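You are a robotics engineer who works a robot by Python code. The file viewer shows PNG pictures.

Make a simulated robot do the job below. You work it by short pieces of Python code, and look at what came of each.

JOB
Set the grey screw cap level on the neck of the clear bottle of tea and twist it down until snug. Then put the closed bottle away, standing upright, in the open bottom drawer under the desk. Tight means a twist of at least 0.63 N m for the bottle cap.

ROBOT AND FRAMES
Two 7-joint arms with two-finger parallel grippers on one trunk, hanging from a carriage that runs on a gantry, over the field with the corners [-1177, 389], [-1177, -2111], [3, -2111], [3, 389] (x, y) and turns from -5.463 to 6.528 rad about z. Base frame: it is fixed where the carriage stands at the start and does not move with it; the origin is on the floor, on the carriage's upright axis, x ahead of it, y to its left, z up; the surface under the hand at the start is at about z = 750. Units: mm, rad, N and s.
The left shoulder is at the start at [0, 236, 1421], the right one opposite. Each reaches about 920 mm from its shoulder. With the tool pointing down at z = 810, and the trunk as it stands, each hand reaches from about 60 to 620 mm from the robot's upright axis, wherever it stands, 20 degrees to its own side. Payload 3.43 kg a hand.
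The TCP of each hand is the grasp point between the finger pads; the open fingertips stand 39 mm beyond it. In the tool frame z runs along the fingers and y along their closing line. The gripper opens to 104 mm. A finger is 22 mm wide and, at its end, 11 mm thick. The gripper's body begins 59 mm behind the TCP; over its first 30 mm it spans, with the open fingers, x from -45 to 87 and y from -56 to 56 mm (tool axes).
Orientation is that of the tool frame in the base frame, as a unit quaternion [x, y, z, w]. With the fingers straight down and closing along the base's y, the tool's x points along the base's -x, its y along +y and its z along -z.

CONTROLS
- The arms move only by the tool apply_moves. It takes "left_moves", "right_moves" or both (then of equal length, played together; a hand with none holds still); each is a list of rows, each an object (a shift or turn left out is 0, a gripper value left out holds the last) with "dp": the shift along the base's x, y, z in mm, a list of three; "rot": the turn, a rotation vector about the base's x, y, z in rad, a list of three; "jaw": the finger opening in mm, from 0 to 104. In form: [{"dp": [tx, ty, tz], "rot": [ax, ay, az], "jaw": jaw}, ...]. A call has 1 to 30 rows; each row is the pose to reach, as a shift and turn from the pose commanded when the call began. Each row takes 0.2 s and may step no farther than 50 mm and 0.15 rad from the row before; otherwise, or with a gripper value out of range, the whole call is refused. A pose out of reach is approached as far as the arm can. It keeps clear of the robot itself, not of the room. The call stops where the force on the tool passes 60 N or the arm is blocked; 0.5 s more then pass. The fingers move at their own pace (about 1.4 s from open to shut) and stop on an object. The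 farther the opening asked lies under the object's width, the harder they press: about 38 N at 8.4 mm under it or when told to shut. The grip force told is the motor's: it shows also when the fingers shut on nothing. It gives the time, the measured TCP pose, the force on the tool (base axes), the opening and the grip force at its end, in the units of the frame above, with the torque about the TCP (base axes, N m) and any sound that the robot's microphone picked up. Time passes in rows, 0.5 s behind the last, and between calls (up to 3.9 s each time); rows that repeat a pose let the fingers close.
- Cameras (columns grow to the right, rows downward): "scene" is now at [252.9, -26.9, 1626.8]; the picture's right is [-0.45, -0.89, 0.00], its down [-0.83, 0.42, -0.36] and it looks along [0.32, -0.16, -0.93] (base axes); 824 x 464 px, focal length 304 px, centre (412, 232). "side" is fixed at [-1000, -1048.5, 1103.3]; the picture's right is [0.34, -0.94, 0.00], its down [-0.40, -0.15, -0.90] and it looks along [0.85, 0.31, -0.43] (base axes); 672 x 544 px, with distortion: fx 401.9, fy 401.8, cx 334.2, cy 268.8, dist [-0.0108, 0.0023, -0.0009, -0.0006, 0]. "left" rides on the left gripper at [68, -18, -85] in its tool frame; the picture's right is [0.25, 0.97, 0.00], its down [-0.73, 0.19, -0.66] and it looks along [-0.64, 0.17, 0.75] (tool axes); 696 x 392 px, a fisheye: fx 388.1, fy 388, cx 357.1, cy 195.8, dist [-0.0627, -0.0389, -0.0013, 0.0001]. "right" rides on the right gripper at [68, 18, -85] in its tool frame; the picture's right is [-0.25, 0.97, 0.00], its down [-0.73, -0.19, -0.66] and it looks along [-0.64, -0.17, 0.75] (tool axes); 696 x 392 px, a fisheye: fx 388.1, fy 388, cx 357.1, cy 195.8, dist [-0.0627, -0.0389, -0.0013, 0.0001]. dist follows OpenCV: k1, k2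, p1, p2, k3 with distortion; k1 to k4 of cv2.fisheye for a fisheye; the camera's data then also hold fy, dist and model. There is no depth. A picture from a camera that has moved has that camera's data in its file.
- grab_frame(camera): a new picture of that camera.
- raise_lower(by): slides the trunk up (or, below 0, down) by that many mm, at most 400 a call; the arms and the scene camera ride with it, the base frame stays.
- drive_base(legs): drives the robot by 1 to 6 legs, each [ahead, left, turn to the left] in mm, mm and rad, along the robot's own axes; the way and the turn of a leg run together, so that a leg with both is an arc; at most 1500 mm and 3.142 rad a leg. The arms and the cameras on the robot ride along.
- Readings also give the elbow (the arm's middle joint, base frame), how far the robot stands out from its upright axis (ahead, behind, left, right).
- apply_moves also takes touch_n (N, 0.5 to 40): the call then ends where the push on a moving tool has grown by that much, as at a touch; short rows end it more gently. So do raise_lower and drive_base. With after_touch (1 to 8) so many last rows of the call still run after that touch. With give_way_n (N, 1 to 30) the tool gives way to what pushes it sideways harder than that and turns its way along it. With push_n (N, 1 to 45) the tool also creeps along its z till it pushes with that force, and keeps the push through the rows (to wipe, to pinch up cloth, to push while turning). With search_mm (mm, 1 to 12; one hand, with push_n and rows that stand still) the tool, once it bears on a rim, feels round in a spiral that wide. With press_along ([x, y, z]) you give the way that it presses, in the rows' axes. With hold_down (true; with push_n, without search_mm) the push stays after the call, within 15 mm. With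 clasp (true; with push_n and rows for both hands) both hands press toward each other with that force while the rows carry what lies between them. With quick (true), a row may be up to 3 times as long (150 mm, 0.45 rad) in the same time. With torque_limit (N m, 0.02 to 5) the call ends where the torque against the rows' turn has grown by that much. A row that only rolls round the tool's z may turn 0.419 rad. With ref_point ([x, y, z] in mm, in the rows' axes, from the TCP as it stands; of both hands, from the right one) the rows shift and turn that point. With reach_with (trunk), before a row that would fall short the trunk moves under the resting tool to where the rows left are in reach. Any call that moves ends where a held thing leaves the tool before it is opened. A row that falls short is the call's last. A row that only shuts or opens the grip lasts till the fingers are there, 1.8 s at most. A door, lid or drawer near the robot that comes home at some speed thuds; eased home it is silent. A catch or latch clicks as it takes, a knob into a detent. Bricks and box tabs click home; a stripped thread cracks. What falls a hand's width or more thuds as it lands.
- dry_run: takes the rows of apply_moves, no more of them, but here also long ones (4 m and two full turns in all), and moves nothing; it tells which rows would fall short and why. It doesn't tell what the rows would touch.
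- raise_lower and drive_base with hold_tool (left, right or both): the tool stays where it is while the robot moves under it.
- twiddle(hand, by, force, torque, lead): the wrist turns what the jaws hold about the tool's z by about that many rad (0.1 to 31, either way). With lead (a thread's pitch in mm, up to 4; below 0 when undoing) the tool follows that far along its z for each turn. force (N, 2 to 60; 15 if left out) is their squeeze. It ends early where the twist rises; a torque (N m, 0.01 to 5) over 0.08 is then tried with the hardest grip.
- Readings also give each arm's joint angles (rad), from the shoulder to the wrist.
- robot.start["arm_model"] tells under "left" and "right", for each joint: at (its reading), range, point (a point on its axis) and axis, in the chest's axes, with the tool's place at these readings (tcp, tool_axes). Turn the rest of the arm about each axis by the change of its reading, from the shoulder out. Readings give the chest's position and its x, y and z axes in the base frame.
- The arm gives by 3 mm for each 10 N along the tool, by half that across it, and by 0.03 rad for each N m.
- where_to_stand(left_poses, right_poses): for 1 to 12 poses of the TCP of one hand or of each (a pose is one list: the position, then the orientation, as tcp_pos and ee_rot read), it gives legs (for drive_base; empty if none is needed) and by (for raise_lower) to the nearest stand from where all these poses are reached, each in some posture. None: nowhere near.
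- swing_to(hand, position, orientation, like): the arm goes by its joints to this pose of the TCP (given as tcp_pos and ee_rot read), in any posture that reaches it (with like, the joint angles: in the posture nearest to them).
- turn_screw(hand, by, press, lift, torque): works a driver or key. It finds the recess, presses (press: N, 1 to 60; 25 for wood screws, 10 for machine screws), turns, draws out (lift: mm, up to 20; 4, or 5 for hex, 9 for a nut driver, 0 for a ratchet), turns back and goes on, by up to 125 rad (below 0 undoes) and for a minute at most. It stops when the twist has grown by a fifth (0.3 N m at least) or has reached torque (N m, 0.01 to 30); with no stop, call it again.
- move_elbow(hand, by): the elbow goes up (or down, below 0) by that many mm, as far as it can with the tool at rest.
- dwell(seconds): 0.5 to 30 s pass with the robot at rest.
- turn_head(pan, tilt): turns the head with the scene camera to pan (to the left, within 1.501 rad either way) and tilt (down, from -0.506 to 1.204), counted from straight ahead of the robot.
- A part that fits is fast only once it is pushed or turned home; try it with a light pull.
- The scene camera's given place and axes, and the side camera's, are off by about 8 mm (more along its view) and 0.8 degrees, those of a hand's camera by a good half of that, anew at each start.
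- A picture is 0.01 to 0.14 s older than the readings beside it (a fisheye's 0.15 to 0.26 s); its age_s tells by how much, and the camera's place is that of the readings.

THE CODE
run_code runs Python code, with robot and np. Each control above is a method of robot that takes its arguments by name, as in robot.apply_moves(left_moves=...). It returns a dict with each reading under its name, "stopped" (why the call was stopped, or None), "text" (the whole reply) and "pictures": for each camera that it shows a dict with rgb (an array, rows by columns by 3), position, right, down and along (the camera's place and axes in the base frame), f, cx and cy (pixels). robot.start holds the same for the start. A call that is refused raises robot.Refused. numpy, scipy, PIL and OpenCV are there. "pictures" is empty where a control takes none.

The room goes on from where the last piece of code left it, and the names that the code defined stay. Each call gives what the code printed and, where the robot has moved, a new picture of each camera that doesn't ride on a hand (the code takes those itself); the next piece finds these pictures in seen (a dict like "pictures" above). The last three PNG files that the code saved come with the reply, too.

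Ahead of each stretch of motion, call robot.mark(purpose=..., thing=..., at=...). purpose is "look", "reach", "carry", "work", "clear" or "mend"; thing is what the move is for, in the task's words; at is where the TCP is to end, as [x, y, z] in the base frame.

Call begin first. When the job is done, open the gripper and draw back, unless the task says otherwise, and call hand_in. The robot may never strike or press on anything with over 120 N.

Request:
begin()

```text
The code runs in /workdir/runs/start0.
t: 0.0
left_tcp_pos: [378.5, 397.7, 1053.0]
left_ee_rot: [0.0, 1.0, 0.0, 0.0]
left_contact_force: [0.1, -0.1, -0.8]
left_ft_torque: [0.01, 0.02, 0.0]
left_width: 104.1
left_grasp_force: 0.2
left_joint angles: [0.401, -0.429, 0.986, 1.408, 2.093, 2.581, 1.691]
left_elbow: [42.3, 257.5, 1157.2]
right_tcp_pos: [369.2, -367.3, 1156.0]
right_ee_rot: [0.0, 1.0, -0.001, 0.0]
right_contact_force: [0.5, 0.3, -1.2]
right_ft_torque: [-0.02, 0.02, -0.01]
right_width: 104.0
right_grasp_force: 0.1
right_joint angles: [0.34, -0.724, 1.611, 1.175, 1.847, 2.861, 1.506]
right_elbow: [40.0, -247.5, 1226.3]
trunk travel left (down, up): [-435.0, 205.0]
robot x, y, heading: [-2.5, 2.1, -0.001]
stands out: [432.0, 188.0, 463.0, 433.0]
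chest position: [-0.7, -0.9, 1421.8]
chest axes: [[1.0, 0.0, 0.0], [0.0, 1.0, 0.0], [0.0, 0.0, 1.0]]
head pan, tilt: [-0.468, 1.201]
at 0 s; pictures: scene, side
```

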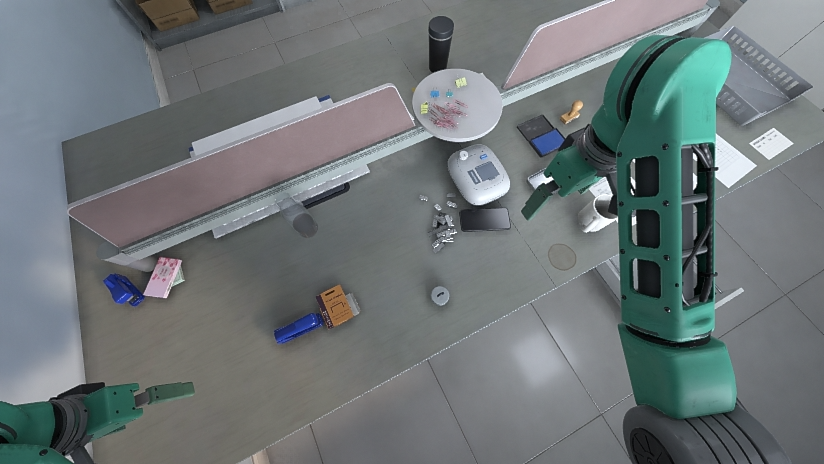

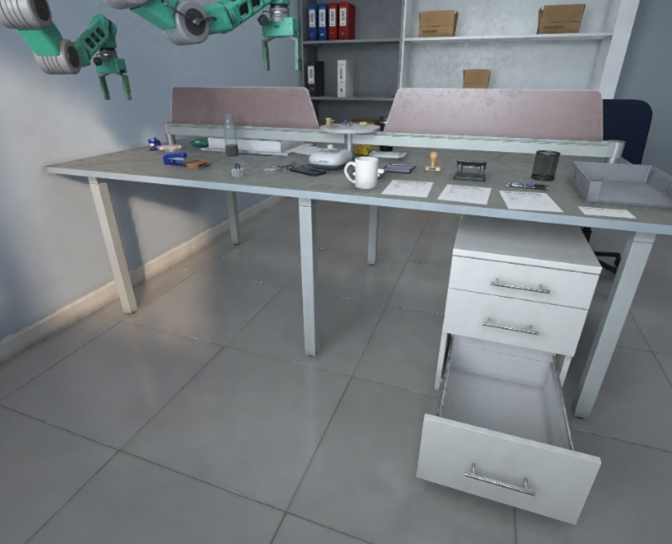

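```python
import cv2, numpy as np
from PIL import Image
print(robot.start.keys())
print(robot.start['arm_model'])
P=robot.start['pictures']
for k,v in P.items():
    print(k,{a:b for a,b in v.items() if a!='rgb'})
def crop(p,box,s,name):
    im=Image.fromarray(p['rgb']).crop(box)
    im=im.resize((int(im.width*s),int(im.height*s)),Image.BICUBIC); im.save(name)
crop(P['scene'],(250,150,530,360),4,'a.png')
crop(P['side'],(140,90,400,210),5,'b.png')
L=robot.grab_frame(camera='left'); R=robot.grab_frame(camera='right')
print(L['text'])
print(L['pictures'].keys())
Image.fromarray(np.vstack([L['pictures']['left']['rgb'],R['pictures']['right']['rgb']])).save('c.png')
```

```text
dict_keys(['stopped', 'text', 't', 'left_tcp_pos', 'left_ee_rot', 'left_contact_force', 'left_ft_torque', 'left_width', 'left_grasp_force', 'left_joint angles', 'left_elbow', 'right_tcp_pos', 'right_ee_rot', 'right_contact_force', 'right_ft_torque', 'right_width', 'right_grasp_force', 'right_joint angles', 'right_elbow', 'trunk travel left (down, up)', 'robot x, y, heading', 'stands out', 'chest position', 'chest axes', 'head pan, tilt', 'pictures', 'arm_model'])
{'left': {'at': [0.40108, -0.42883, 0.98681, 1.40831, 2.09248, 2.58187, 1.69122], 'range': [[-1.8675, 1.8675], [-1.15192, 2.16421], [-0.45379, 1.65806], [0.03491, 2.56563], [-2.86234, 2.86234], [-2.86234, 2.86234], [-3.00197, 3.00197]], 'point': [[0.0, 235.9, 102.8], [0.0, 235.9, 0.0], [-61.9, 209.7, -147.0], [46.2, 255.5, -264.4], [161.9, 304.6, -252.5], [379.5, 396.8, -153.9], [379.5, 396.8, -223.9]], 'axis': [[0.0, 0.0, 1.0], [0.3904, -0.9207, 0.0], [0.3904, -0.9207, 0.0], [0.3904, -0.9207, 0.0], [-0.8496, -0.3602, -0.3853], [-0.8597, 0.1041, 0.5001], [0.0, 0.0001, 1.0]], 'slides': [False, False, False, False, False, False, False], 'tcp': [379.5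, 396.8, -368.4], 'tool_axes': [[-1.0, 0.0001, 0.0], [0.0001, 1.0, -0.0001], [0.0, -0.0001, -1.0]]}, 'right': {'at': [0.34051, -0.72414, 1.61024, 1.17461, 1.84708, 2.86007, 1.50674], 'range': [[-1.8675, 1.8675], [-1.15192, 2.16421], [-0.45379, 1.65806], [0.03491, 2.56563], [-2.86234, 2.86234], [-2.86234, 2.86234], [-3.00197, 3.00197]], 'point': [[0.0, -235.9, 102.8], [0.0, -235.9, 0.0], [-101.0, -200.1, -121.1], [39.4, -249.9, -194.3], [156.3, -291.3, -170.7], [369.3, -366.8, -50.3], [369.4, -366.8, -120.3]], 'axis': [[0.0, 0.0, -1.0], [-0.3339, -0.9426, 0.0], [-0.3339, -0.9426, 0.0], [-0.3339, -0.9426, 0.0], [0.8318, -0.2947, 0.4704], [0.8643, -0.0556, -0.4999], [0.0004, 0.0001, -1.0]], 'slides': [False, False, False, False, False, False, False], 'tcp': [369.4, -366.7, -264.8], 'tool_axes': [[-1.0, 0.0002, -0.0003], [0.0002, 1.0, 0.0001], [0.0004, 0.0001, -1.0]]}}
scene {'position': array([ 252.9,  -26.9, 1626.8]), 'right': array([-0.4506, -0.8927,  0.    ]), 'down': array([-0.832 ,  0.42  , -0.3624]), 'along': array([ 0.3235, -0.1633, -0.932 ]), 'f': 304.2, 'cx': 412.0, 'cy': 232.0, 'age_s': 0.03}
right {'position': array([ 300.4, -348.5, 1242.1]), 'right': array([ 2.541e-01,  9.673e-01, -1.000e-04]), 'down': array([ 0.7293, -0.1914,  0.6569]), 'along': array([ 0.6353, -0.167 , -0.754 ]), 'f': 388.1, 'cx': 357.1, 'cy': 195.8, 'fy': 388.0, 'dist': array([-0.0627, -0.0389, -0.0013,  0.0001]), 'model': 'fisheye', 'age_s': 0.192}
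left {'position': array([ 310.7,  380.2, 1139.1]), 'right': array([-2.514e-01,  9.679e-01, -7.000e-04]), 'down': array([0.7293, 0.19  , 0.6572]), 'along': array([ 0.6363,  0.1647, -0.7536]), 'f': 388.1, 'cx': 357.1, 'cy': 195.8, 'fy': 388.0, 'dist': array([-0.0627, -0.0389, -0.0013,  0.0001]), 'model': 'fisheye', 'age_s': 0.166}
side {'position': array([-1000. , -1048.5,  1103.3]), 'right': array([ 0.3408, -0.9402,  0.    ]), 'down': array([-0.4027, -0.1459, -0.9036]), 'along': array([ 0.8496,  0.3079, -0.4283]), 'f': 401.9, 'cx': 334.2, 'cy': 268.8, 'fy': 401.8, 'dist': array([-0.0108,  0.0023, -0.0009, -0.0006,  0.    ]), 'model': 'radial', 'age_s': 0.101}
taken
dict_keys(['left'])
at 0 s; pictures: a.png, b.png, c.png
```

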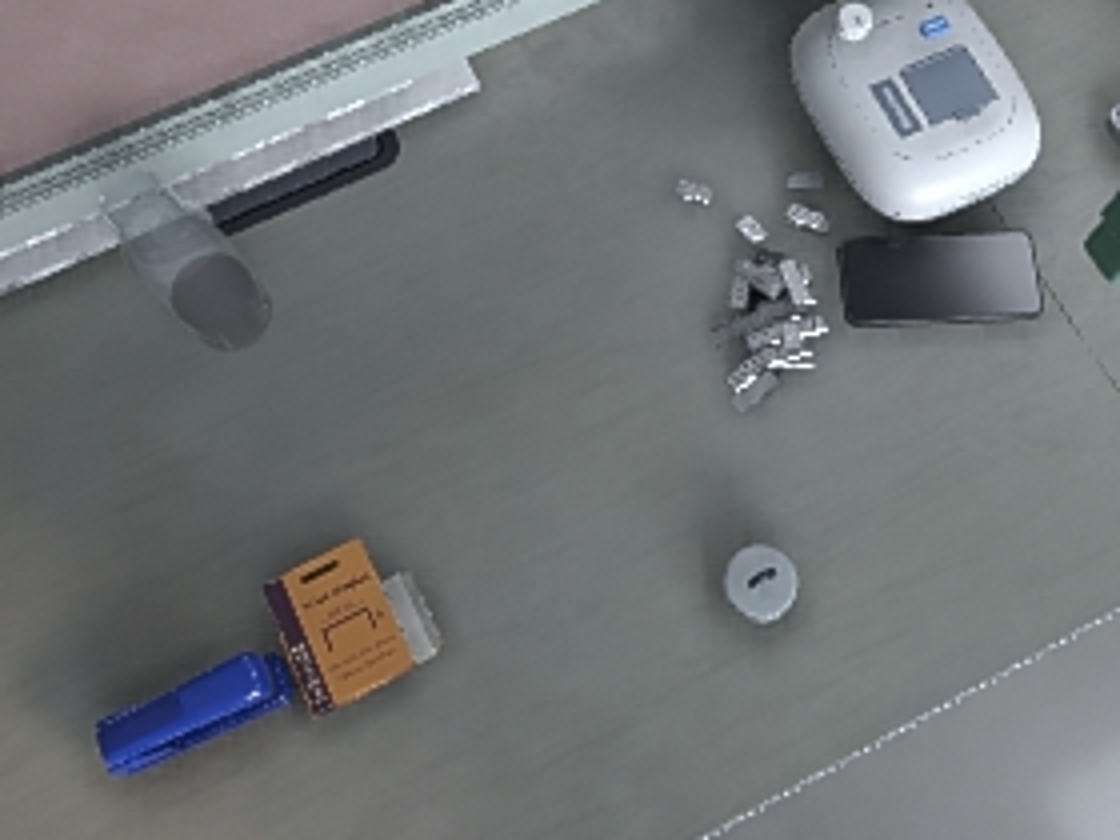

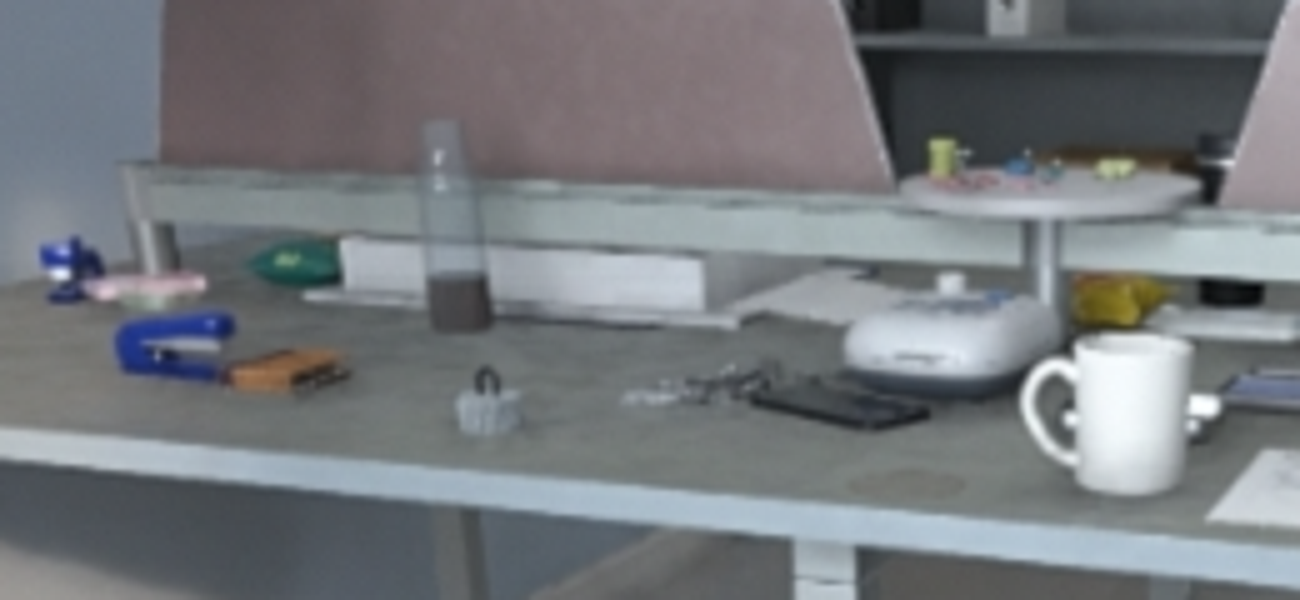

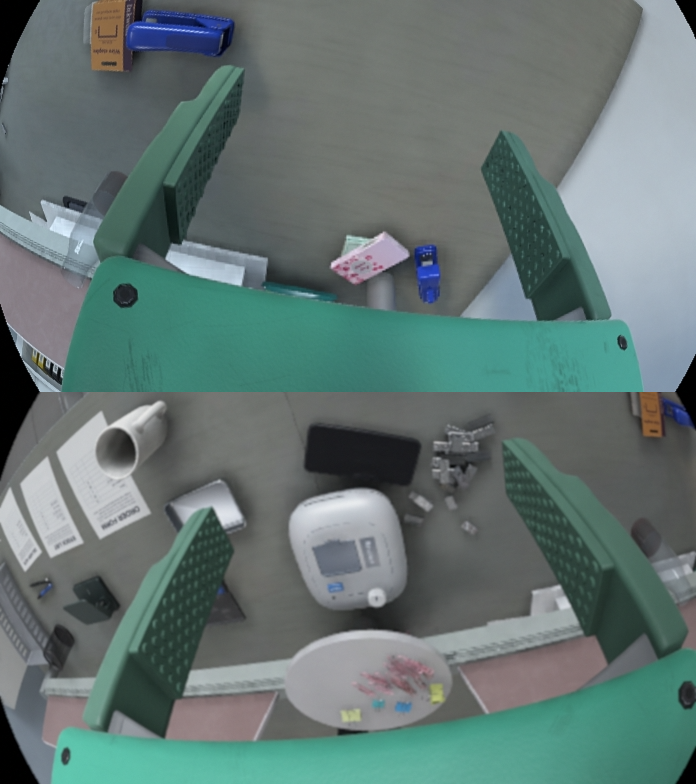

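```python
from scipy.spatial.transform import Rotation as Rot
def ray(p,u,v):
    K=np.array([[p['f'],0,p['cx']],[0,p.get('fy',p['f']),p['cy']],[0,0,1.]])
    pt=np.array([[[u,v]]],float)
    if p.get('model')=='fisheye':
        x,y=cv2.fisheye.undistortPoints(pt,K,np.array(p['dist']))[0,0]
    elif 'dist' in p:
        x,y=cv2.undistortPoints(pt,K,np.array(p['dist']))[0,0]
    else:
        x,y=(u-p['cx'])/p['f'],(v-p['cy'])/p['f']
    d=np.array(p['along'])+x*np.array(p['right'])+y*np.array(p['down'])
    return np.array(p['position'],float),d/np.linalg.norm(d)
def onz(p,u,v,z):
    o,d=ray(p,u,v); return o+d*(z-o[2])/d[2]
def proj(p,X):
    X=np.atleast_2d(np.array(X,float))-p['position']
    c=np.stack([X@p['right'],X@p['down'],X@p['along']],1)
    K=np.array([[p['f'],0,p['cx']],[0,p.get('fy',p['f']),p['cy']],[0,0,1.]])
    if p.get('model')=='fisheye':
        uv=cv2.fisheye.projectPoints(c[None],np.zeros(3),np.zeros(3),K,np.array(p['dist']))[0][0]
    else:
        uv=cv2.projectPoints(c,np.zeros(3),np.zeros(3),K,np.array(p.get('dist',np.zeros(5))))[0][:,0]
    return uv
def tri(*rs):
    A=np.zeros((3,3));b=np.zeros(3)
    for o,d in rs:
        M=np.eye(3)-np.outer(d,d);A+=M;b+=M@o
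    X=np.linalg.solve(A,b)
    return X,[float(np.linalg.norm(np.cross(X-o,d))) for o,d in rs]
np.set_printoptions(precision=3,suppress=True)
S,D=P['scene'],P['side']
print('cap top',tri(ray(S,250+761/4,150+580/4),ray(D,140+488/5,90+394/5)))
print('loop top',tri(ray(S,250+762/4,150+575/4),ray(D,140+488/5,90+367/5)))
print('bottle top',tri(ray(S,250+134/4,150+197/4),ray(D,140+442/5,90+121/5)))
print('tea top',tri(ray(S,250+217/4,150+295/4),ray(D,140+457/5,90+277/5)))
print('cap base',onz(D,140+490/5,90+428/5,750),'bottle base',onz(D,140+461/5,90+326/5,750),onz(S,250+231/4,150+310/4,750))
print('desk edge',onz(S,240,462,750),onz(S,430,359,750),onz(S,600,264,750),onz(D,48,167,750),onz(D,660,224,750))
for n,uv in dict(stapler1=(277,338),stapler2=(318,317),box1=(340,285),box2=(329,328),box3=(360,311),clip=(435,251),clip2=(423,197),phone=(460,210)).items(): print(n,onz(S,*uv,760))
crop(D,(400,200,660,540),3.5,'a.png')
crop(D,(210,105,260,185),12,'b.png')
crop(S,(260,180,330,250),12,'c.png')
```

```text
cap top (array([ 345.481, -161.636,  787.215]), [2.4026096413380196, 2.402609641338146])
loop top (array([ 346.689, -161.761,  807.232]), [3.711197422514414, 3.7111974225142688])
bottle top (array([710.543,  98.423, 952.308]), [2.6458275230154533, 2.645827523015544])
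tea top (array([701.66 ,  95.191, 812.872]), [3.6401036479557125, 3.6401036479557853])
cap base [ 391.608 -132.79   750.   ] bottle base [793.343 153.655 750.   ] [716.762 102.18  750.   ]
desk edge [215.979 452.214 750.   ] [212.016 -59.904 750.   ] [ 214.49 -633.19  750.  ] [258.175 758.001 750.   ] [  265.769 -1527.403   750.   ]
stapler1 [444.197 283.706 760.   ]
stapler2 [446.064 165.969 760.   ]
box1 [501.313  78.639 760.   ]
box2 [405.225 149.394 760.   ]
box3 [408.718  56.198 760.   ]
clip [ 468.516 -212.641  760.   ]
clip2 [ 645.195 -264.365  760.   ]
phone [ 552.015 -347.034  760.   ]
at 0 s; pictures: a.png, b.png, c.png
```

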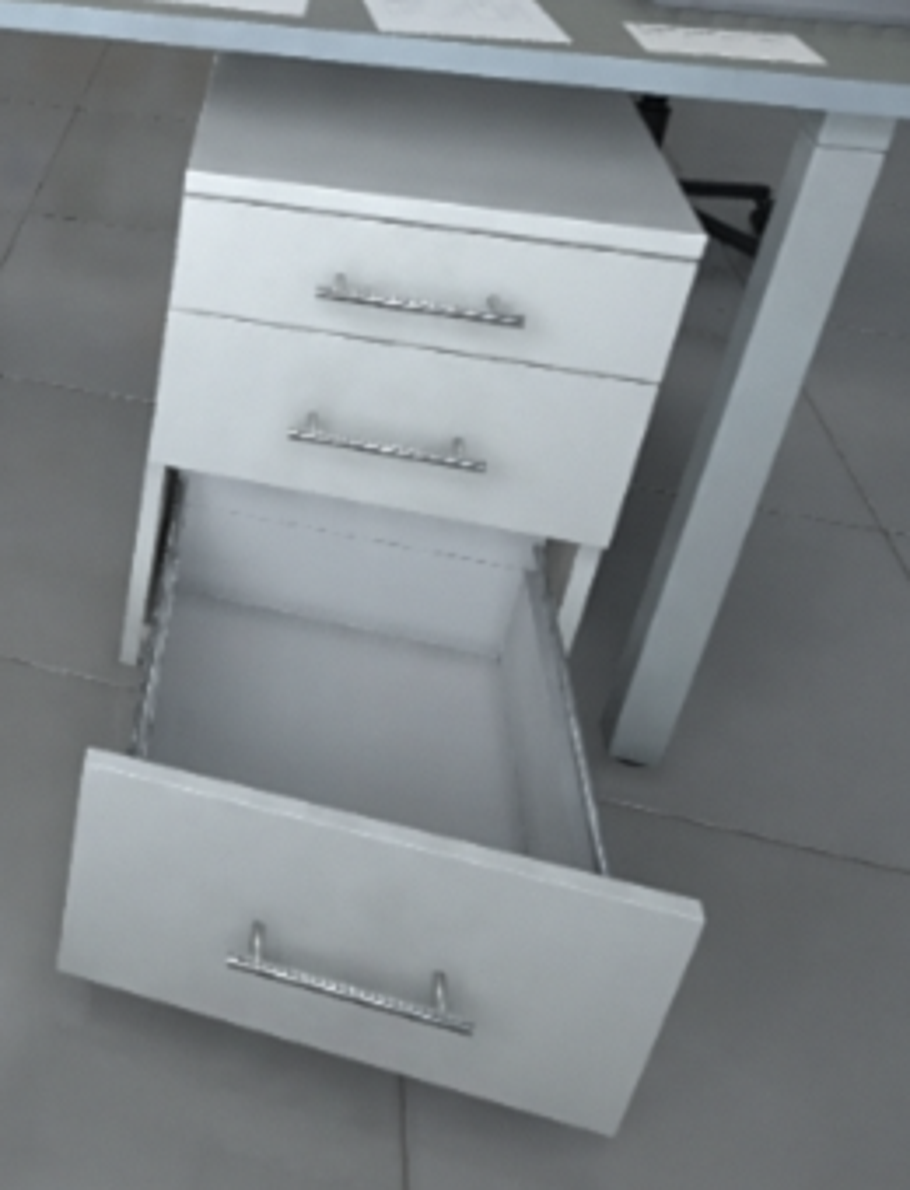

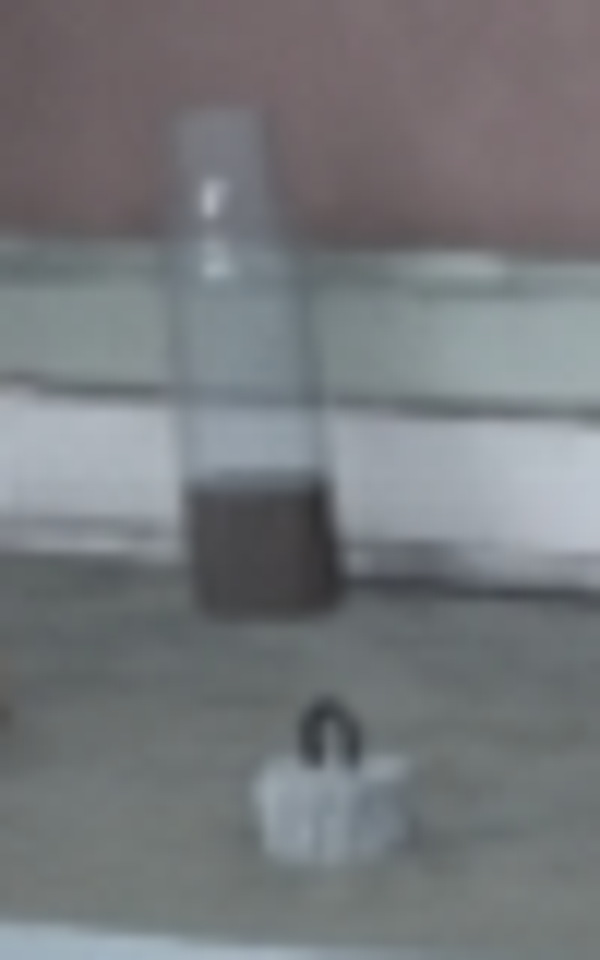

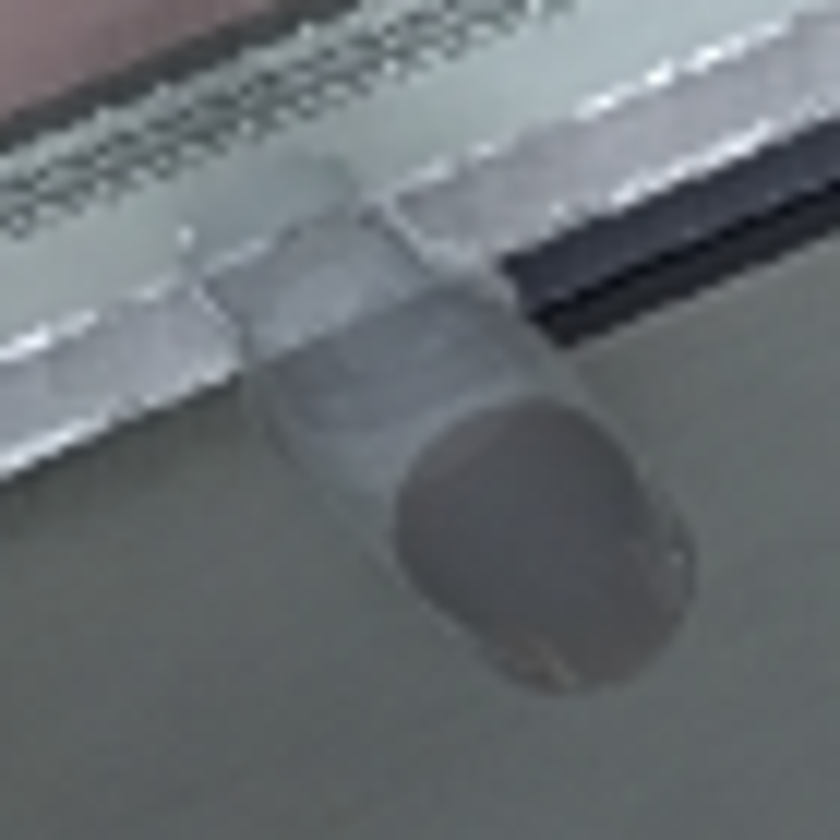

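```python
def dd(u,v): return (400+u/3.5,200+v/3.5)
def onx(p,u,v,x):
    o,d=ray(p,u,v); return o+d*(x-o[0])/d[0]
def ony(p,u,v,y):
    o,d=ray(p,u,v); return o+d*(y-o[1])/d[1]
c=onz(D,*dd(122,662),0);print('cab foot',c,'desk leg',onz(D,*dd(635,765),0))
for n,uv in dict(tl=(186,172),tr=(707,237),d2l=(150,462),d2r=(607,548)).items(): print(n,onx(D,*dd(*uv),c[0]-18))
W=onx(D,*dd(186,172),c[0]-18)[1]-onx(D,*dd(707,237),c[0]-18)[1];print(W)
for x in (-150,-200,-250,-300):
    print(x,[onx(D,*dd(*uv),x).round() for uv in [(86,762),(704,918),(58,968),(614,1136)]])
for z in (50,70,90): print(z,onz(D,*dd(497,658),z),onz(D,*dd(180,592),z))
AM=robot.start['arm_model']
def fk(side,q,allpts=False):
    m=AM[side];R=np.eye(3);t=np.zeros(3);pts=[]
    for i in range(7):
        a=np.array(m['axis'][i],float);a/=np.linalg.norm(a);p=np.array(m['point'][i])
        pts.append(R@p+t)
        Ri=Rot.from_rotvec(a*(q[i]-m['at'][i])).as_matrix()
        t=R@(p-Ri@p)+t;R=R@Ri
    T=R@np.array(m['tcp'])+t;A=R@np.array(m['tool_axes']).T
    return (T,A,pts) if allpts else (T,A)
from scipy.optimize import least_squares
def ik(side,pos,Rm,q0):
    rg=np.array(AM[side]['range']);q0=np.clip(q0,rg[:,0]+1e-3,rg[:,1]-1e-3)
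    def f(q):
        T,A=fk(side,q);return np.r_[(T-pos),300*Rot.from_matrix(A@Rm.T).as_rotvec(),0.5*(q-q0)]
    r=least_squares(f,q0,bounds=(rg[:,0],rg[:,1]));return r.x,np.linalg.norm(r.fun[:6])
R0=Rot.from_quat([0,1,0,0])
def Rside(yaw,pitch): return Rot.from_euler('z',yaw,degrees=True)*Rot.from_euler('y',-(90-pitch),degrees=True)*R0
def Rdown(yaw): return Rot.from_euler('z',yaw,degrees=True)*R0
ql=np.array(robot.start['left_joint angles']);qr=np.array(robot.start['right_joint angles'])
for ch in (1320,1290):
  C=np.array([0,0,ch]);print('chest',ch)
  for yaw in (-20,-35,-50):
    Rm=Rside(yaw,15).as_matrix()
    q,e=ik('left',np.array([705,98,855])-140*Rm[:,2]-C,Rm,ql);print(yaw,'pre',q,round(e,1))
    q,e=ik('left',np.array([705,98,855])-C,Rm,q);print(yaw,'grasp',q,round(e,1))
    q,e=ik('left',np.array([520,-60,855])-C,Rm,q);print(yaw,'work',q,round(e,1))
  for pos in ([346,-162,795],[520,-60,1020],[520,-60,970],[480,-60,1020]):
    q,e=ik('right',np.array(pos)-C,Rdown(0).as_matrix(),qr);print('R',pos,q,round(e,1))
```

```text
cab foot [  283.85  -1004.454     0.   ] desk leg [  306.94  -1521.769     0.   ]
tl [  265.85  -1001.026   602.185]
tr [  265.85  -1426.03    603.231]
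d2l [  265.85  -1004.931   280.836]
d2r [  265.85  -1424.905   280.793]
425.00349207387467
-150 [array([ -150., -1003.,   267.]), array([ -150., -1427.,   267.]), array([ -150., -1003.,    29.]), array([ -150., -1428.,    27.])]
-200 [array([ -200., -1006.,   316.]), array([ -200., -1405.,   317.]), array([ -200., -1005.,    92.]), array([ -200., -1406.,    90.])]
-250 [array([ -250., -1008.,   365.]), array([ -250., -1383.,   366.]), array([ -250., -1008.,   156.]), array([ -250., -1383.,   154.])]
-300 [array([ -300., -1011.,   414.]), array([ -300., -1360.,   415.]), array([ -300., -1011.,   219.]), array([ -300., -1361.,   217.])]
50 [  368.137 -1386.978    50.   ] [  365.134 -1054.317    50.   ]
70 [  342.159 -1380.551    70.   ] [  339.213 -1054.206    70.   ]
90 [  316.181 -1374.124    90.   ] [  313.292 -1054.096    90.   ]
chest 1320
-20 pre [-0.219  0.017 -0.227  1.857  2.862  0.52   3.002] 76.8
-20 grasp [-0.231  0.428 -0.227  1.317  2.862  0.415  3.002] 89.1
-20 work [-0.505  0.071 -0.227  1.768  2.862  0.543  3.002] 85.1
-35 pre [-0.223  0.039 -0.227  1.797  2.862  0.444  3.002] 146.3
-35 grasp [-0.266  0.44  -0.227  1.259  2.862  0.331  3.002] 134.3
-35 work [-0.556  0.068 -0.227  1.743  2.862  0.483  3.002] 73.8
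-50 pre [-0.226  0.208 -0.454  1.802  2.862  0.349  3.002] 224.1
-50 grasp [-0.297  0.466 -0.229  1.172  2.862  0.224  3.002] 194.4
-50 work [-0.606  0.061 -0.227  1.717  2.862  0.417  3.002] 114.5
R [346, -162, 795] [-0.21  -0.708  1.005  1.257  2.538  1.887  2.748] 0.0
R [520, -60, 1020] [-0.326  0.17   0.924  0.884  2.069  2.61   2.395] 0.0
R [520, -60, 970] [-0.326  0.132  0.887  0.859  2.233  2.398  2.559] 0.0
R [480, -60, 1020] [-0.351 -0.006  1.015  1.013  1.968  2.727  2.32 ] 0.0
chest 1290
-20 pre [-0.221  0.013 -0.227  1.922  2.862  0.567  3.002] 71.1
-20 grasp [-0.233  0.419 -0.227  1.388  2.862  0.465  3.002] 81.1
-20 work [-0.507  0.065 -0.227  1.832  2.862  0.584  3.002] 75.3
-35 pre [-0.226  0.033 -0.227  1.868  2.862  0.5    3.002] 145.0
-35 grasp [-0.269  0.426 -0.227  1.343  2.862  0.391  3.002] 131.3
-35 work [-0.558  0.06  -0.228  1.812  2.862  0.53   3.002] 65.0
-50 pre [-0.231  0.198 -0.454  1.884  2.862  0.416  3.002] 224.6
-50 grasp [-0.303  0.441 -0.232  1.283  2.862  0.301  3.002] 194.3
-50 work [-0.609  0.051 -0.227  1.791  2.862  0.47   3.002] 110.9
R [346, -162, 795] [-0.21  -0.731  1.032  1.325  2.485  1.99   2.695] 0.0
R [520, -60, 1020] [-0.326  0.203  0.945  0.887  1.932  2.768  2.259] 0.0
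R [520, -60, 970] [-0.326  0.152  0.91   0.876  2.142  2.52   2.468] 0.0
R [480, -60, 1020] [-0.351 -0.002  1.115  0.948  1.845  2.862  2.196] 0.0
at 0 s; pictures: none, as the robot has not moved
```

```python
def allik(side,pos,Rm):
    out=[]
    for q5 in (-2.4,-0.8,0.8,2.4):
      for q6 in (-1,1):
        for q7 in (-2,0,2):
            q,e=ik(side,pos,Rm,np.array([0,0,0.6,1.0,q5,q6,q7]))
            if e<0.5 and not any(np.abs(q[4:]-o[4:]).max()<0.6 for o in out): out.append(q)
    return out
C=np.array([0,0,1310.])
for yaw in (0,-15,-35,-55):
  for flip in (0,180):
    Rm=(Rside(yaw,15)*Rot.from_euler('z',flip,degrees=True)).as_matrix()
    for n,pos in (('grasp',[705,98,855]),('work',[520,-60,855])):
        print(yaw,flip,n,[q.round(2).tolist() for q in allik('left',np.array(pos)-C,Rm)])
```

```text
0 0 grasp [[-0.27, 0.28, 0.24, 0.81, -1.35, -0.31, 1.57], [-0.27, 0.19, 0.83, 0.13, 0.98, 0.35, -1.06], [-0.27, 0.31, 0.18, 0.86, 1.67, 0.31, -1.76]]
0 0 work [[-0.76, -0.13, 0.45, 1.09, -1.13, -0.87, 1.75], [-0.76, -0.27, 0.82, 0.78, 1.48, 0.85, -1.73]]
0 180 grasp [[-0.27, 0.21, 0.48, 0.6, -1.53, -0.3, -1.39], [-0.27, 0.21, 0.87, 0.03, -2.08, -0.37, -0.79], [-0.27, 0.21, 0.87, 0.03, 0.88, 0.37, 2.17], [-0.27, 0.28, 0.24, 0.82, 1.64, 0.3, 1.41]]
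0 180 work [[-0.76, -0.19, 0.6, 0.97, -1.16, -0.86, -1.35], [-0.76, -0.31, 1.39, 0.03, 1.23, 0.85, 1.75]]
-15 0 grasp [[-0.17, 0.17, 0.56, 0.56, -1.32, 0.11, 1.23], [-0.17, 0.28, 0.21, 0.87, -2.04, 0.12, 1.96], [-0.17, 0.32, 0.09, 0.95, 1.04, -0.13, -1.0], [-0.17, 0.15, 0.8, 0.24, -0.7, 0.18, 0.58], [-0.17, 0.15, 0.65, 0.46, 2.13, -0.12, -2.09]]
-15 0 work [[-0.65, -0.25, 0.5, 1.17, -1.14, -0.45, 1.46], [-0.65, -0.5, 1.27, 0.44, 1.26, 0.44, -1.37]]
-15 180 grasp [[-0.17, 0.22, 0.37, 0.74, -1.78, 0.11, -1.44], [-0.17, 0.4, -0.08, 1.06, 0.95, -0.13, 2.23], [-0.17, 0.15, 0.62, 0.49, -1.15, 0.12, -2.08], [-0.17, 0.16, 0.57, 0.54, 1.92, -0.11, 1.25], [-0.17, 0.17, 0.88, 0.08, -0.56, 0.22, -2.73], [-0.17, 0.14, 0.8, 0.24, 2.52, -0.18, 0.68]]
-15 180 work [[-0.65, -0.37, 0.78, 0.95, -1.28, -0.44, -1.55], [-0.65, -0.47, 1.53, 0.03, -1.92, -0.49, -0.83], [-0.65, -0.47, 1.53, 0.03, 0.97, 0.49, 2.06], [-0.65, -0.26, 0.51, 1.16, 1.76, 0.45, 1.23]]
-35 0 grasp [[-0.04, 0.33, 0.44, 0.49, -1.71, 0.64, 1.21], [-0.04, 0.41, 0.15, 0.75, 1.66, -0.64, -1.48]]
-35 0 work [[-0.47, -0.08, 0.07, 1.48, 0.77, -0.24, -0.67], [-0.47, -0.33, 0.6, 1.13, -2.21, 0.19, 2.09], [-0.47, -0.5, 1.08, 0.71, -1.45, 0.16, 1.33], [-0.47, -0.53, 1.18, 0.6, 1.99, -0.17, -1.94]]
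-35 180 grasp [[-0.04, 0.37, 0.27, 0.65, -1.78, 0.64, -1.85], [-0.04, 0.45, 0.03, 0.83, 1.64, -0.65, 1.69]]
-35 180 work [[-0.47, -0.42, 0.82, 0.95, -1.94, 0.17, -1.32], [-0.47, -0.13, 0.17, 1.42, 0.8, -0.24, 2.44], [-0.47, -0.52, 1.14, 0.64, -1.31, 0.17, -1.95], [-0.47, -0.5, 1.09, 0.7, 1.79, -0.16, 1.4], [-0.47, -0.54, 1.49, 0.17, -0.71, 0.27, -2.62], [-0.47, -0.54, 1.51, 0.15, 2.58, -0.27, 0.65]]
-55 0 grasp []
-55 0 work [[-0.3, -0.17, 0.47, 1.12, -1.99, 0.75, 1.46], [-0.3, -0.15, 0.41, 1.16, 1.53, -0.76, -1.28]]
-55 180 grasp []
-55 180 work [[-0.3, -0.22, 0.58, 1.03, -1.96, 0.75, -1.71], [-0.3, -0.11, 0.32, 1.22, 1.51, -0.76, 1.89]]
at 0 s; pictures: none, as the robot has not moved
```

```python
def Rs(yaw,pitch): return Rside(yaw,pitch)*Rot.from_euler('z',180,degrees=True)
C=np.array([-0.7,-0.9,1302.])
RL=Rs(3,12); zl=RL.as_matrix()[:,2]
B=np.array([705,98,820.])
preL=B-135*zl
qpre,e=ik('left',preL-C,RL.as_matrix(),np.array([-0.3,0,0.5,1.1,1.7,0.5,1.4]));print(preL,qpre,e)
print(ik('left',B-10*zl-C,RL.as_matrix(),qpre))
for yw in (3,-8): print(ik('left',np.array([550,-10,822])-C,Rs(yw,12).as_matrix(),qpre))
for z in (1020,970): print('R',ik('right',np.array([560,-10,z])-C,Rdown(0).as_matrix(),qr))
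prev=None
for s in np.linspace(0,1,11):
    T,A,pts=fk('left',ql+(qpre-ql)*s,True)
    print((T+C).round(),(T+C+39*A[:,2]).round(),(pts[5]+C).round(),A[:,0].round(2),0 if prev is None else round(Rot.from_matrix(A@prev.T).magnitude(),2));prev=A
```

```text
[573.131  91.089 848.068] [-0.402 -0.234  0.431  1.203  1.569  0.518  1.396] 0.0004281059396389639
(array([-0.296,  0.368,  0.095,  0.781,  1.181,  0.412,  1.846]), np.float64(0.005560267068169129))
(array([-0.644, -0.06 ,  0.336,  1.047,  1.394,  0.789,  1.501]), np.float64(0.00117638089153286))
(array([-0.562, -0.132,  0.333,  1.135,  1.437,  0.477,  1.557]), np.float64(0.0011857717145726087))
R (array([-0.384,  0.479,  0.736,  0.716,  2.155,  2.503,  2.539]), np.float64(0.004575577656584834))
R (array([-0.384,  0.44 ,  0.701,  0.694,  2.286,  2.321,  2.671]), np.float64(0.0047453756121685585))
[379. 396. 933.] [379. 396. 894.] [ 379.  396. 1148.] [-1.  0.  0.] 0
[389. 409. 911.] [387. 417. 873.] [ 394.  366. 1121.] [-0.98  0.19  0.07] 0.29
[405. 418. 898.] [405. 434. 862.] [ 407.  335. 1095.] [-0.91  0.38  0.16] 0.29
[429. 420. 891.] [432. 442. 859.] [ 415.  302. 1069.] [-0.8   0.53  0.29] 0.3
[459. 412. 889.] [466. 438. 861.] [ 419.  269. 1043.] [-0.65  0.63  0.42] 0.31
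[492. 391. 889.] [505. 419. 866.] [ 420.  235. 1017.] [-0.47  0.68  0.57] 0.31
[524. 355. 889.] [544. 383. 871.] [416. 201. 992.] [-0.27  0.66  0.7 ] 0.32
[553. 305. 887.] [580. 330. 873.] [408. 169. 966.] [-0.09  0.57  0.82] 0.32
[574. 242. 880.] [606. 261. 869.] [397. 137. 941.] [0.06 0.42 0.9 ] 0.32
[581. 169. 868.] [618. 181. 859.] [382. 107. 917.] [0.17 0.23 0.96] 0.33
[573.  91. 848.] [611.  93. 840.] [364.  80. 893.] [0.21 0.01 0.98] 0.33
at 0 s; pictures: none, as the robot has not moved
```

```python
def trap(n,a=0.2):
    t=np.arange(1,n+1)/n;v=1/(1-a)
    return np.where(t<a,v*t*t/(2*a),np.where(t>1-a,1-v*(1-t)**2/(2*a),v*(t-a/2)))
def pose(r,s): return np.array(r[s+'_tcp_pos'],float),Rot.from_quat(r[s+'_ee_rot'])
def row(p0,R0_,p,R_,jaw=None):
    d={'dp':(np.array(p)-p0).tolist(),'rot':(R_*R0_.inv()).as_rotvec().tolist()}
    if jaw is not None:d['jaw']=float(jaw)
    return d
robot.mark(purpose='reach',thing='clear bottle of tea (left hand) and grey screw cap (right hand)',at=[695,98,822])
r=robot.raise_lower(by=-120);print(r['text'])
C=np.array(r['chest position'])
pl,Rl=pose(r,'left');pr,Rr=pose(r,'right')
preL=B-150*zl
ql=np.array(r['left_joint angles'])
qpre,e=ik('left',preL-C,RL.as_matrix(),qpre)
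T0,A0=fk('left',ql);off=pl-(T0+C)
lm=[];rm=[]
preR=np.array([346,-162,875.])
for s in trap(30):
    T,A=fk('left',ql+(qpre-ql)*s)
    p=T+C+off*(1-s)
    lin=pl+(preL-pl)*s
    p=np.r_[0.5*(p[:2]+lin[:2]),max(p[2],lin[2])+12*np.sin(np.pi*s)]
    lm.append(row(pl,Rl,p,Rot.from_matrix(A),104))
    p=pr+(preR-pr)*np.array([s,s,s**1.5])
    rm.append(row(pr,Rr,p,Rdown(165*s),104-20*s))
d=robot.dry_run(left_moves=lm,right_moves=rm);print(d['text'])
```

```text
t: 2.0
left_tcp_pos: [378.7, 396.5, 932.9]
left_ee_rot: [0.0, 1.0, 0.0, 0.0]
left_contact_force: [0.3, 0.3, 0.0]
left_ft_torque: [0.01, -0.03, 0.01]
left_width: 104.1
left_grasp_force: 0.0
left_joint angles: [0.401, -0.417, 0.958, 1.424, 2.093, 2.581, 1.691]
left_elbow: [47.4, 254.5, 1039.2]
right_tcp_pos: [368.5, -366.9, 1036.6]
right_ee_rot: [0.0, 1.0, -0.001, 0.0]
right_contact_force: [-0.6, 0.8, -0.9]
right_ft_torque: [0.01, 0.02, -0.01]
right_width: 104.0
right_grasp_force: 0.0
right_joint angles: [0.34, -0.716, 1.588, 1.19, 1.84, 2.868, 1.497]
right_elbow: [38.5, -247.1, 1106.7]
trunk travel left (down, up): [-315.0, 325.0]
robot x, y, heading: [-2.5, 2.1, -0.001]
stands out: [432.0, 187.0, 463.0, 433.0]
chest position: [-0.3, 0.9, 1303.7]
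chest axes: [[1.0, 0.0, 0.0], [0.0, 1.0, 0.0], [0.0, 0.0, 1.0]]
head pan, tilt: [-0.468, 1.201]
every row is in reach
at 2 s; pictures: scene, side
```

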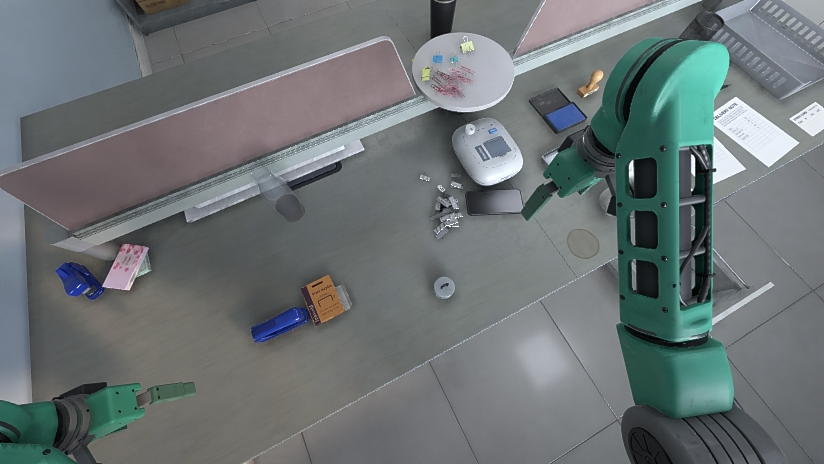

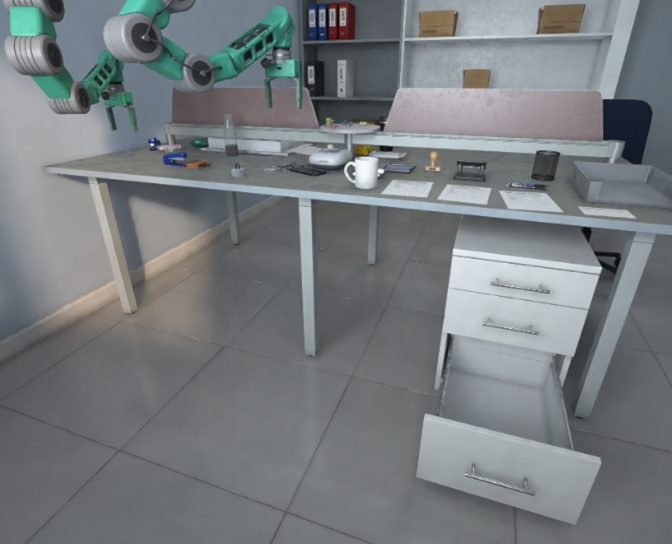

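```python
S1=seen['scene']
r=robot.apply_moves(left_moves=lm,right_moves=rm);print(r['text'])
L1=robot.grab_frame(camera='left')['pictures']['left'];R1=robot.grab_frame(camera='right')['pictures']['right']
crop(L1,(0,0,696,392),2,'a.png');crop(R1,(0,0,696,392),2,'b.png')
```

```text
t: 8.4
left_tcp_pos: [559.1, 91.7, 851.4]
left_ee_rot: [0.778, 0.019, 0.628, -0.017]
left_contact_force: [0.3, 0.2, 1.2]
left_ft_torque: [0.02, 0.01, 0.0]
left_width: 104.1
left_grasp_force: 0.0
left_joint angles: [-0.422, -0.346, 0.581, 1.157, 1.545, 0.543, 1.412]
left_elbow: [18.2, 229.9, 999.1]
right_tcp_pos: [346.7, -160.8, 874.5]
right_ee_rot: [0.991, -0.131, -0.001, 0.002]
right_contact_force: [-0.3, -0.3, 0.1]
right_ft_torque: [0.03, 0.0, 0.0]
right_width: 84.8
right_grasp_force: 0.1
right_joint angles: [-0.213, -0.897, 1.351, 1.262, 2.403, 2.133, -0.258]
right_elbow: [-21.6, -241.3, 1072.1]
left joints allow a turn about the tool's z of: [5.061, -1.745]
right joints allow a turn about the tool's z of: [3.491, -2.793]
trunk travel left (down, up): [-315.0, 325.0]
robot x, y, heading: [-2.6, 2.1, -0.001]
stands out: [603.0, 206.0, 333.0, 329.0]
chest position: [-1.6, 0.3, 1301.0]
chest axes: [[1.0, 0.0, 0.0], [0.0, 1.0, 0.0], [0.0, 0.0, 1.0]]
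head pan, tilt: [-0.468, 1.201]
at 8 s; pictures: scene, side, a.png, b.png
```

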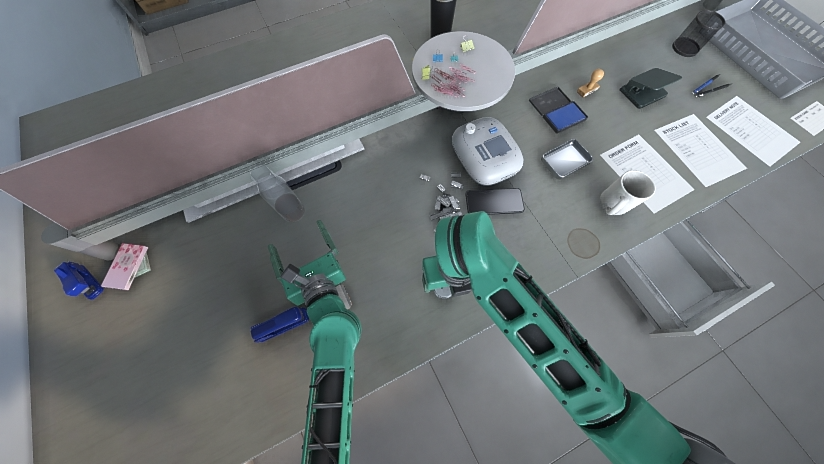

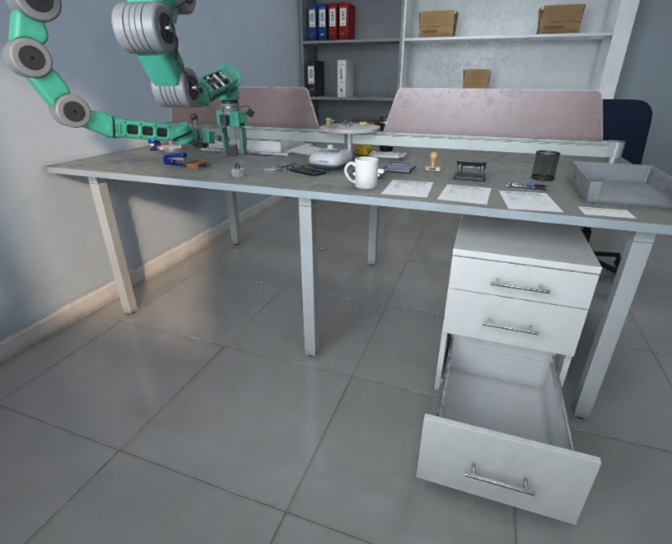

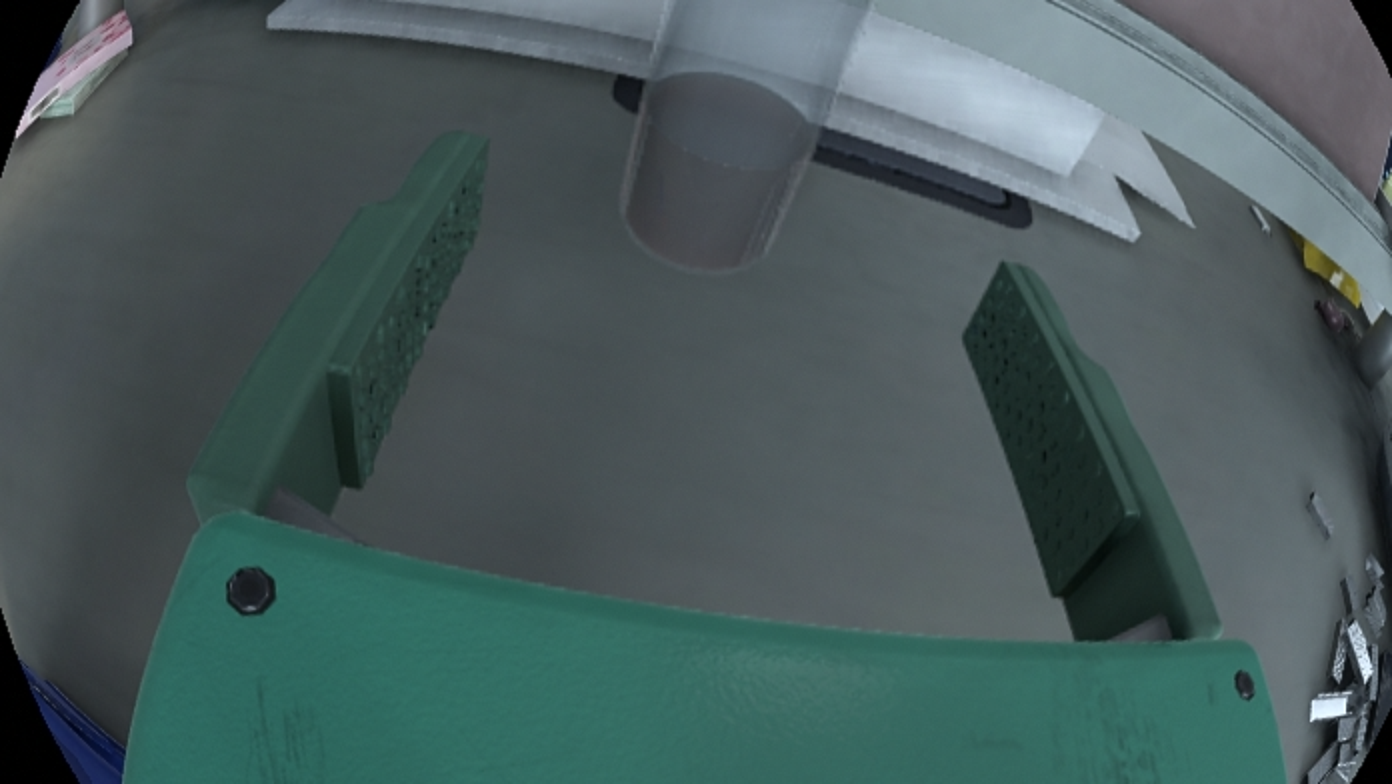

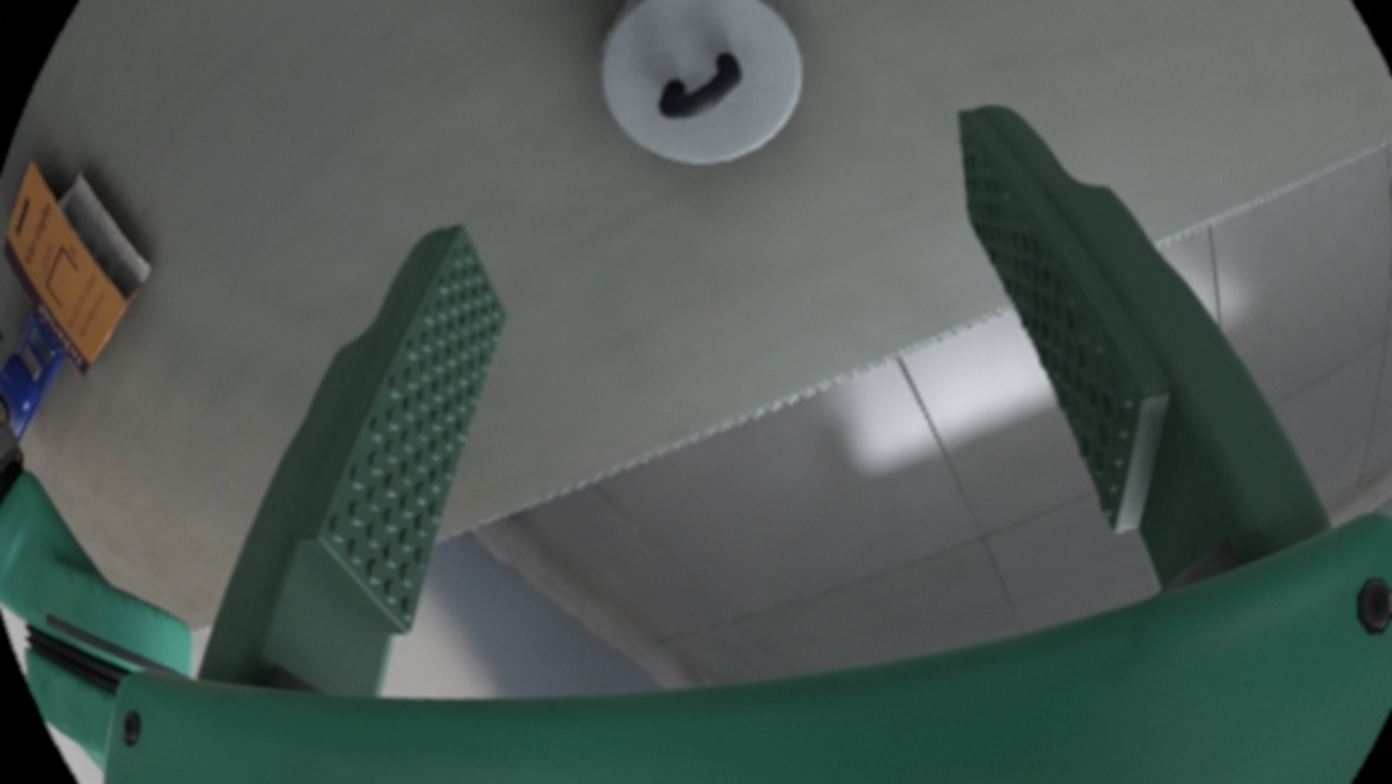

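```python
r1=r;S2=seen['scene'];D2=seen['side']
def camtool(p,r,s):
    t,R_=pose(r,s);M=R_.as_matrix()
    return M.T@(p['position']-t),M.T@np.stack([p['right'],p['down'],p['along']],1)
print(camtool(L1,r,'left'),camtool(R1,r,'right'))
print(camtool(P['left'],robot.start,'left'),camtool(P['right'],robot.start,'right'))
def enh(p,box,s,name,g=0.6):
    a=p['rgb'][box[1]:box[3],box[0]:box[2]].astype(float);lo,hi=np.percentile(a,[0.5,99.5])
    a=(np.clip((a-lo)/(hi-lo),0,1)**g*255).astype(np.uint8)
    a=cv2.resize(a,None,fx=s,fy=s,interpolation=cv2.INTER_CUBIC)
    if name:Image.fromarray(a).save(name)
    return a
enh(L1,(140,0,590,330),3,'a.png');enh(R1,(140,0,590,330),3,'b.png');enh(P['right'],(120,0,620,330),3,'c.png')
```

```text
(array([ 69.28 , -16.878, -85.988]), array([[ 0.252, -0.732, -0.633],
       [ 0.968,  0.193,  0.162],
       [ 0.004, -0.654,  0.757]])) (array([ 68.112,  18.039, -85.724]), array([[-0.255, -0.729, -0.635],
       [ 0.967, -0.193, -0.166],
       [-0.001, -0.656,  0.754]]))
(array([ 67.8, -17.5, -86.1]), array([[ 0.251, -0.729, -0.636],
       [ 0.968,  0.19 ,  0.165],
       [ 0.001, -0.657,  0.754]])) (array([ 68.8  ,  18.628, -86.137]), array([[-0.254, -0.729, -0.635],
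       [ 0.967, -0.193, -0.165],
       [-0.002, -0.657,  0.754]]))
at 8 s; pictures: a.png, b.png, c.png
```

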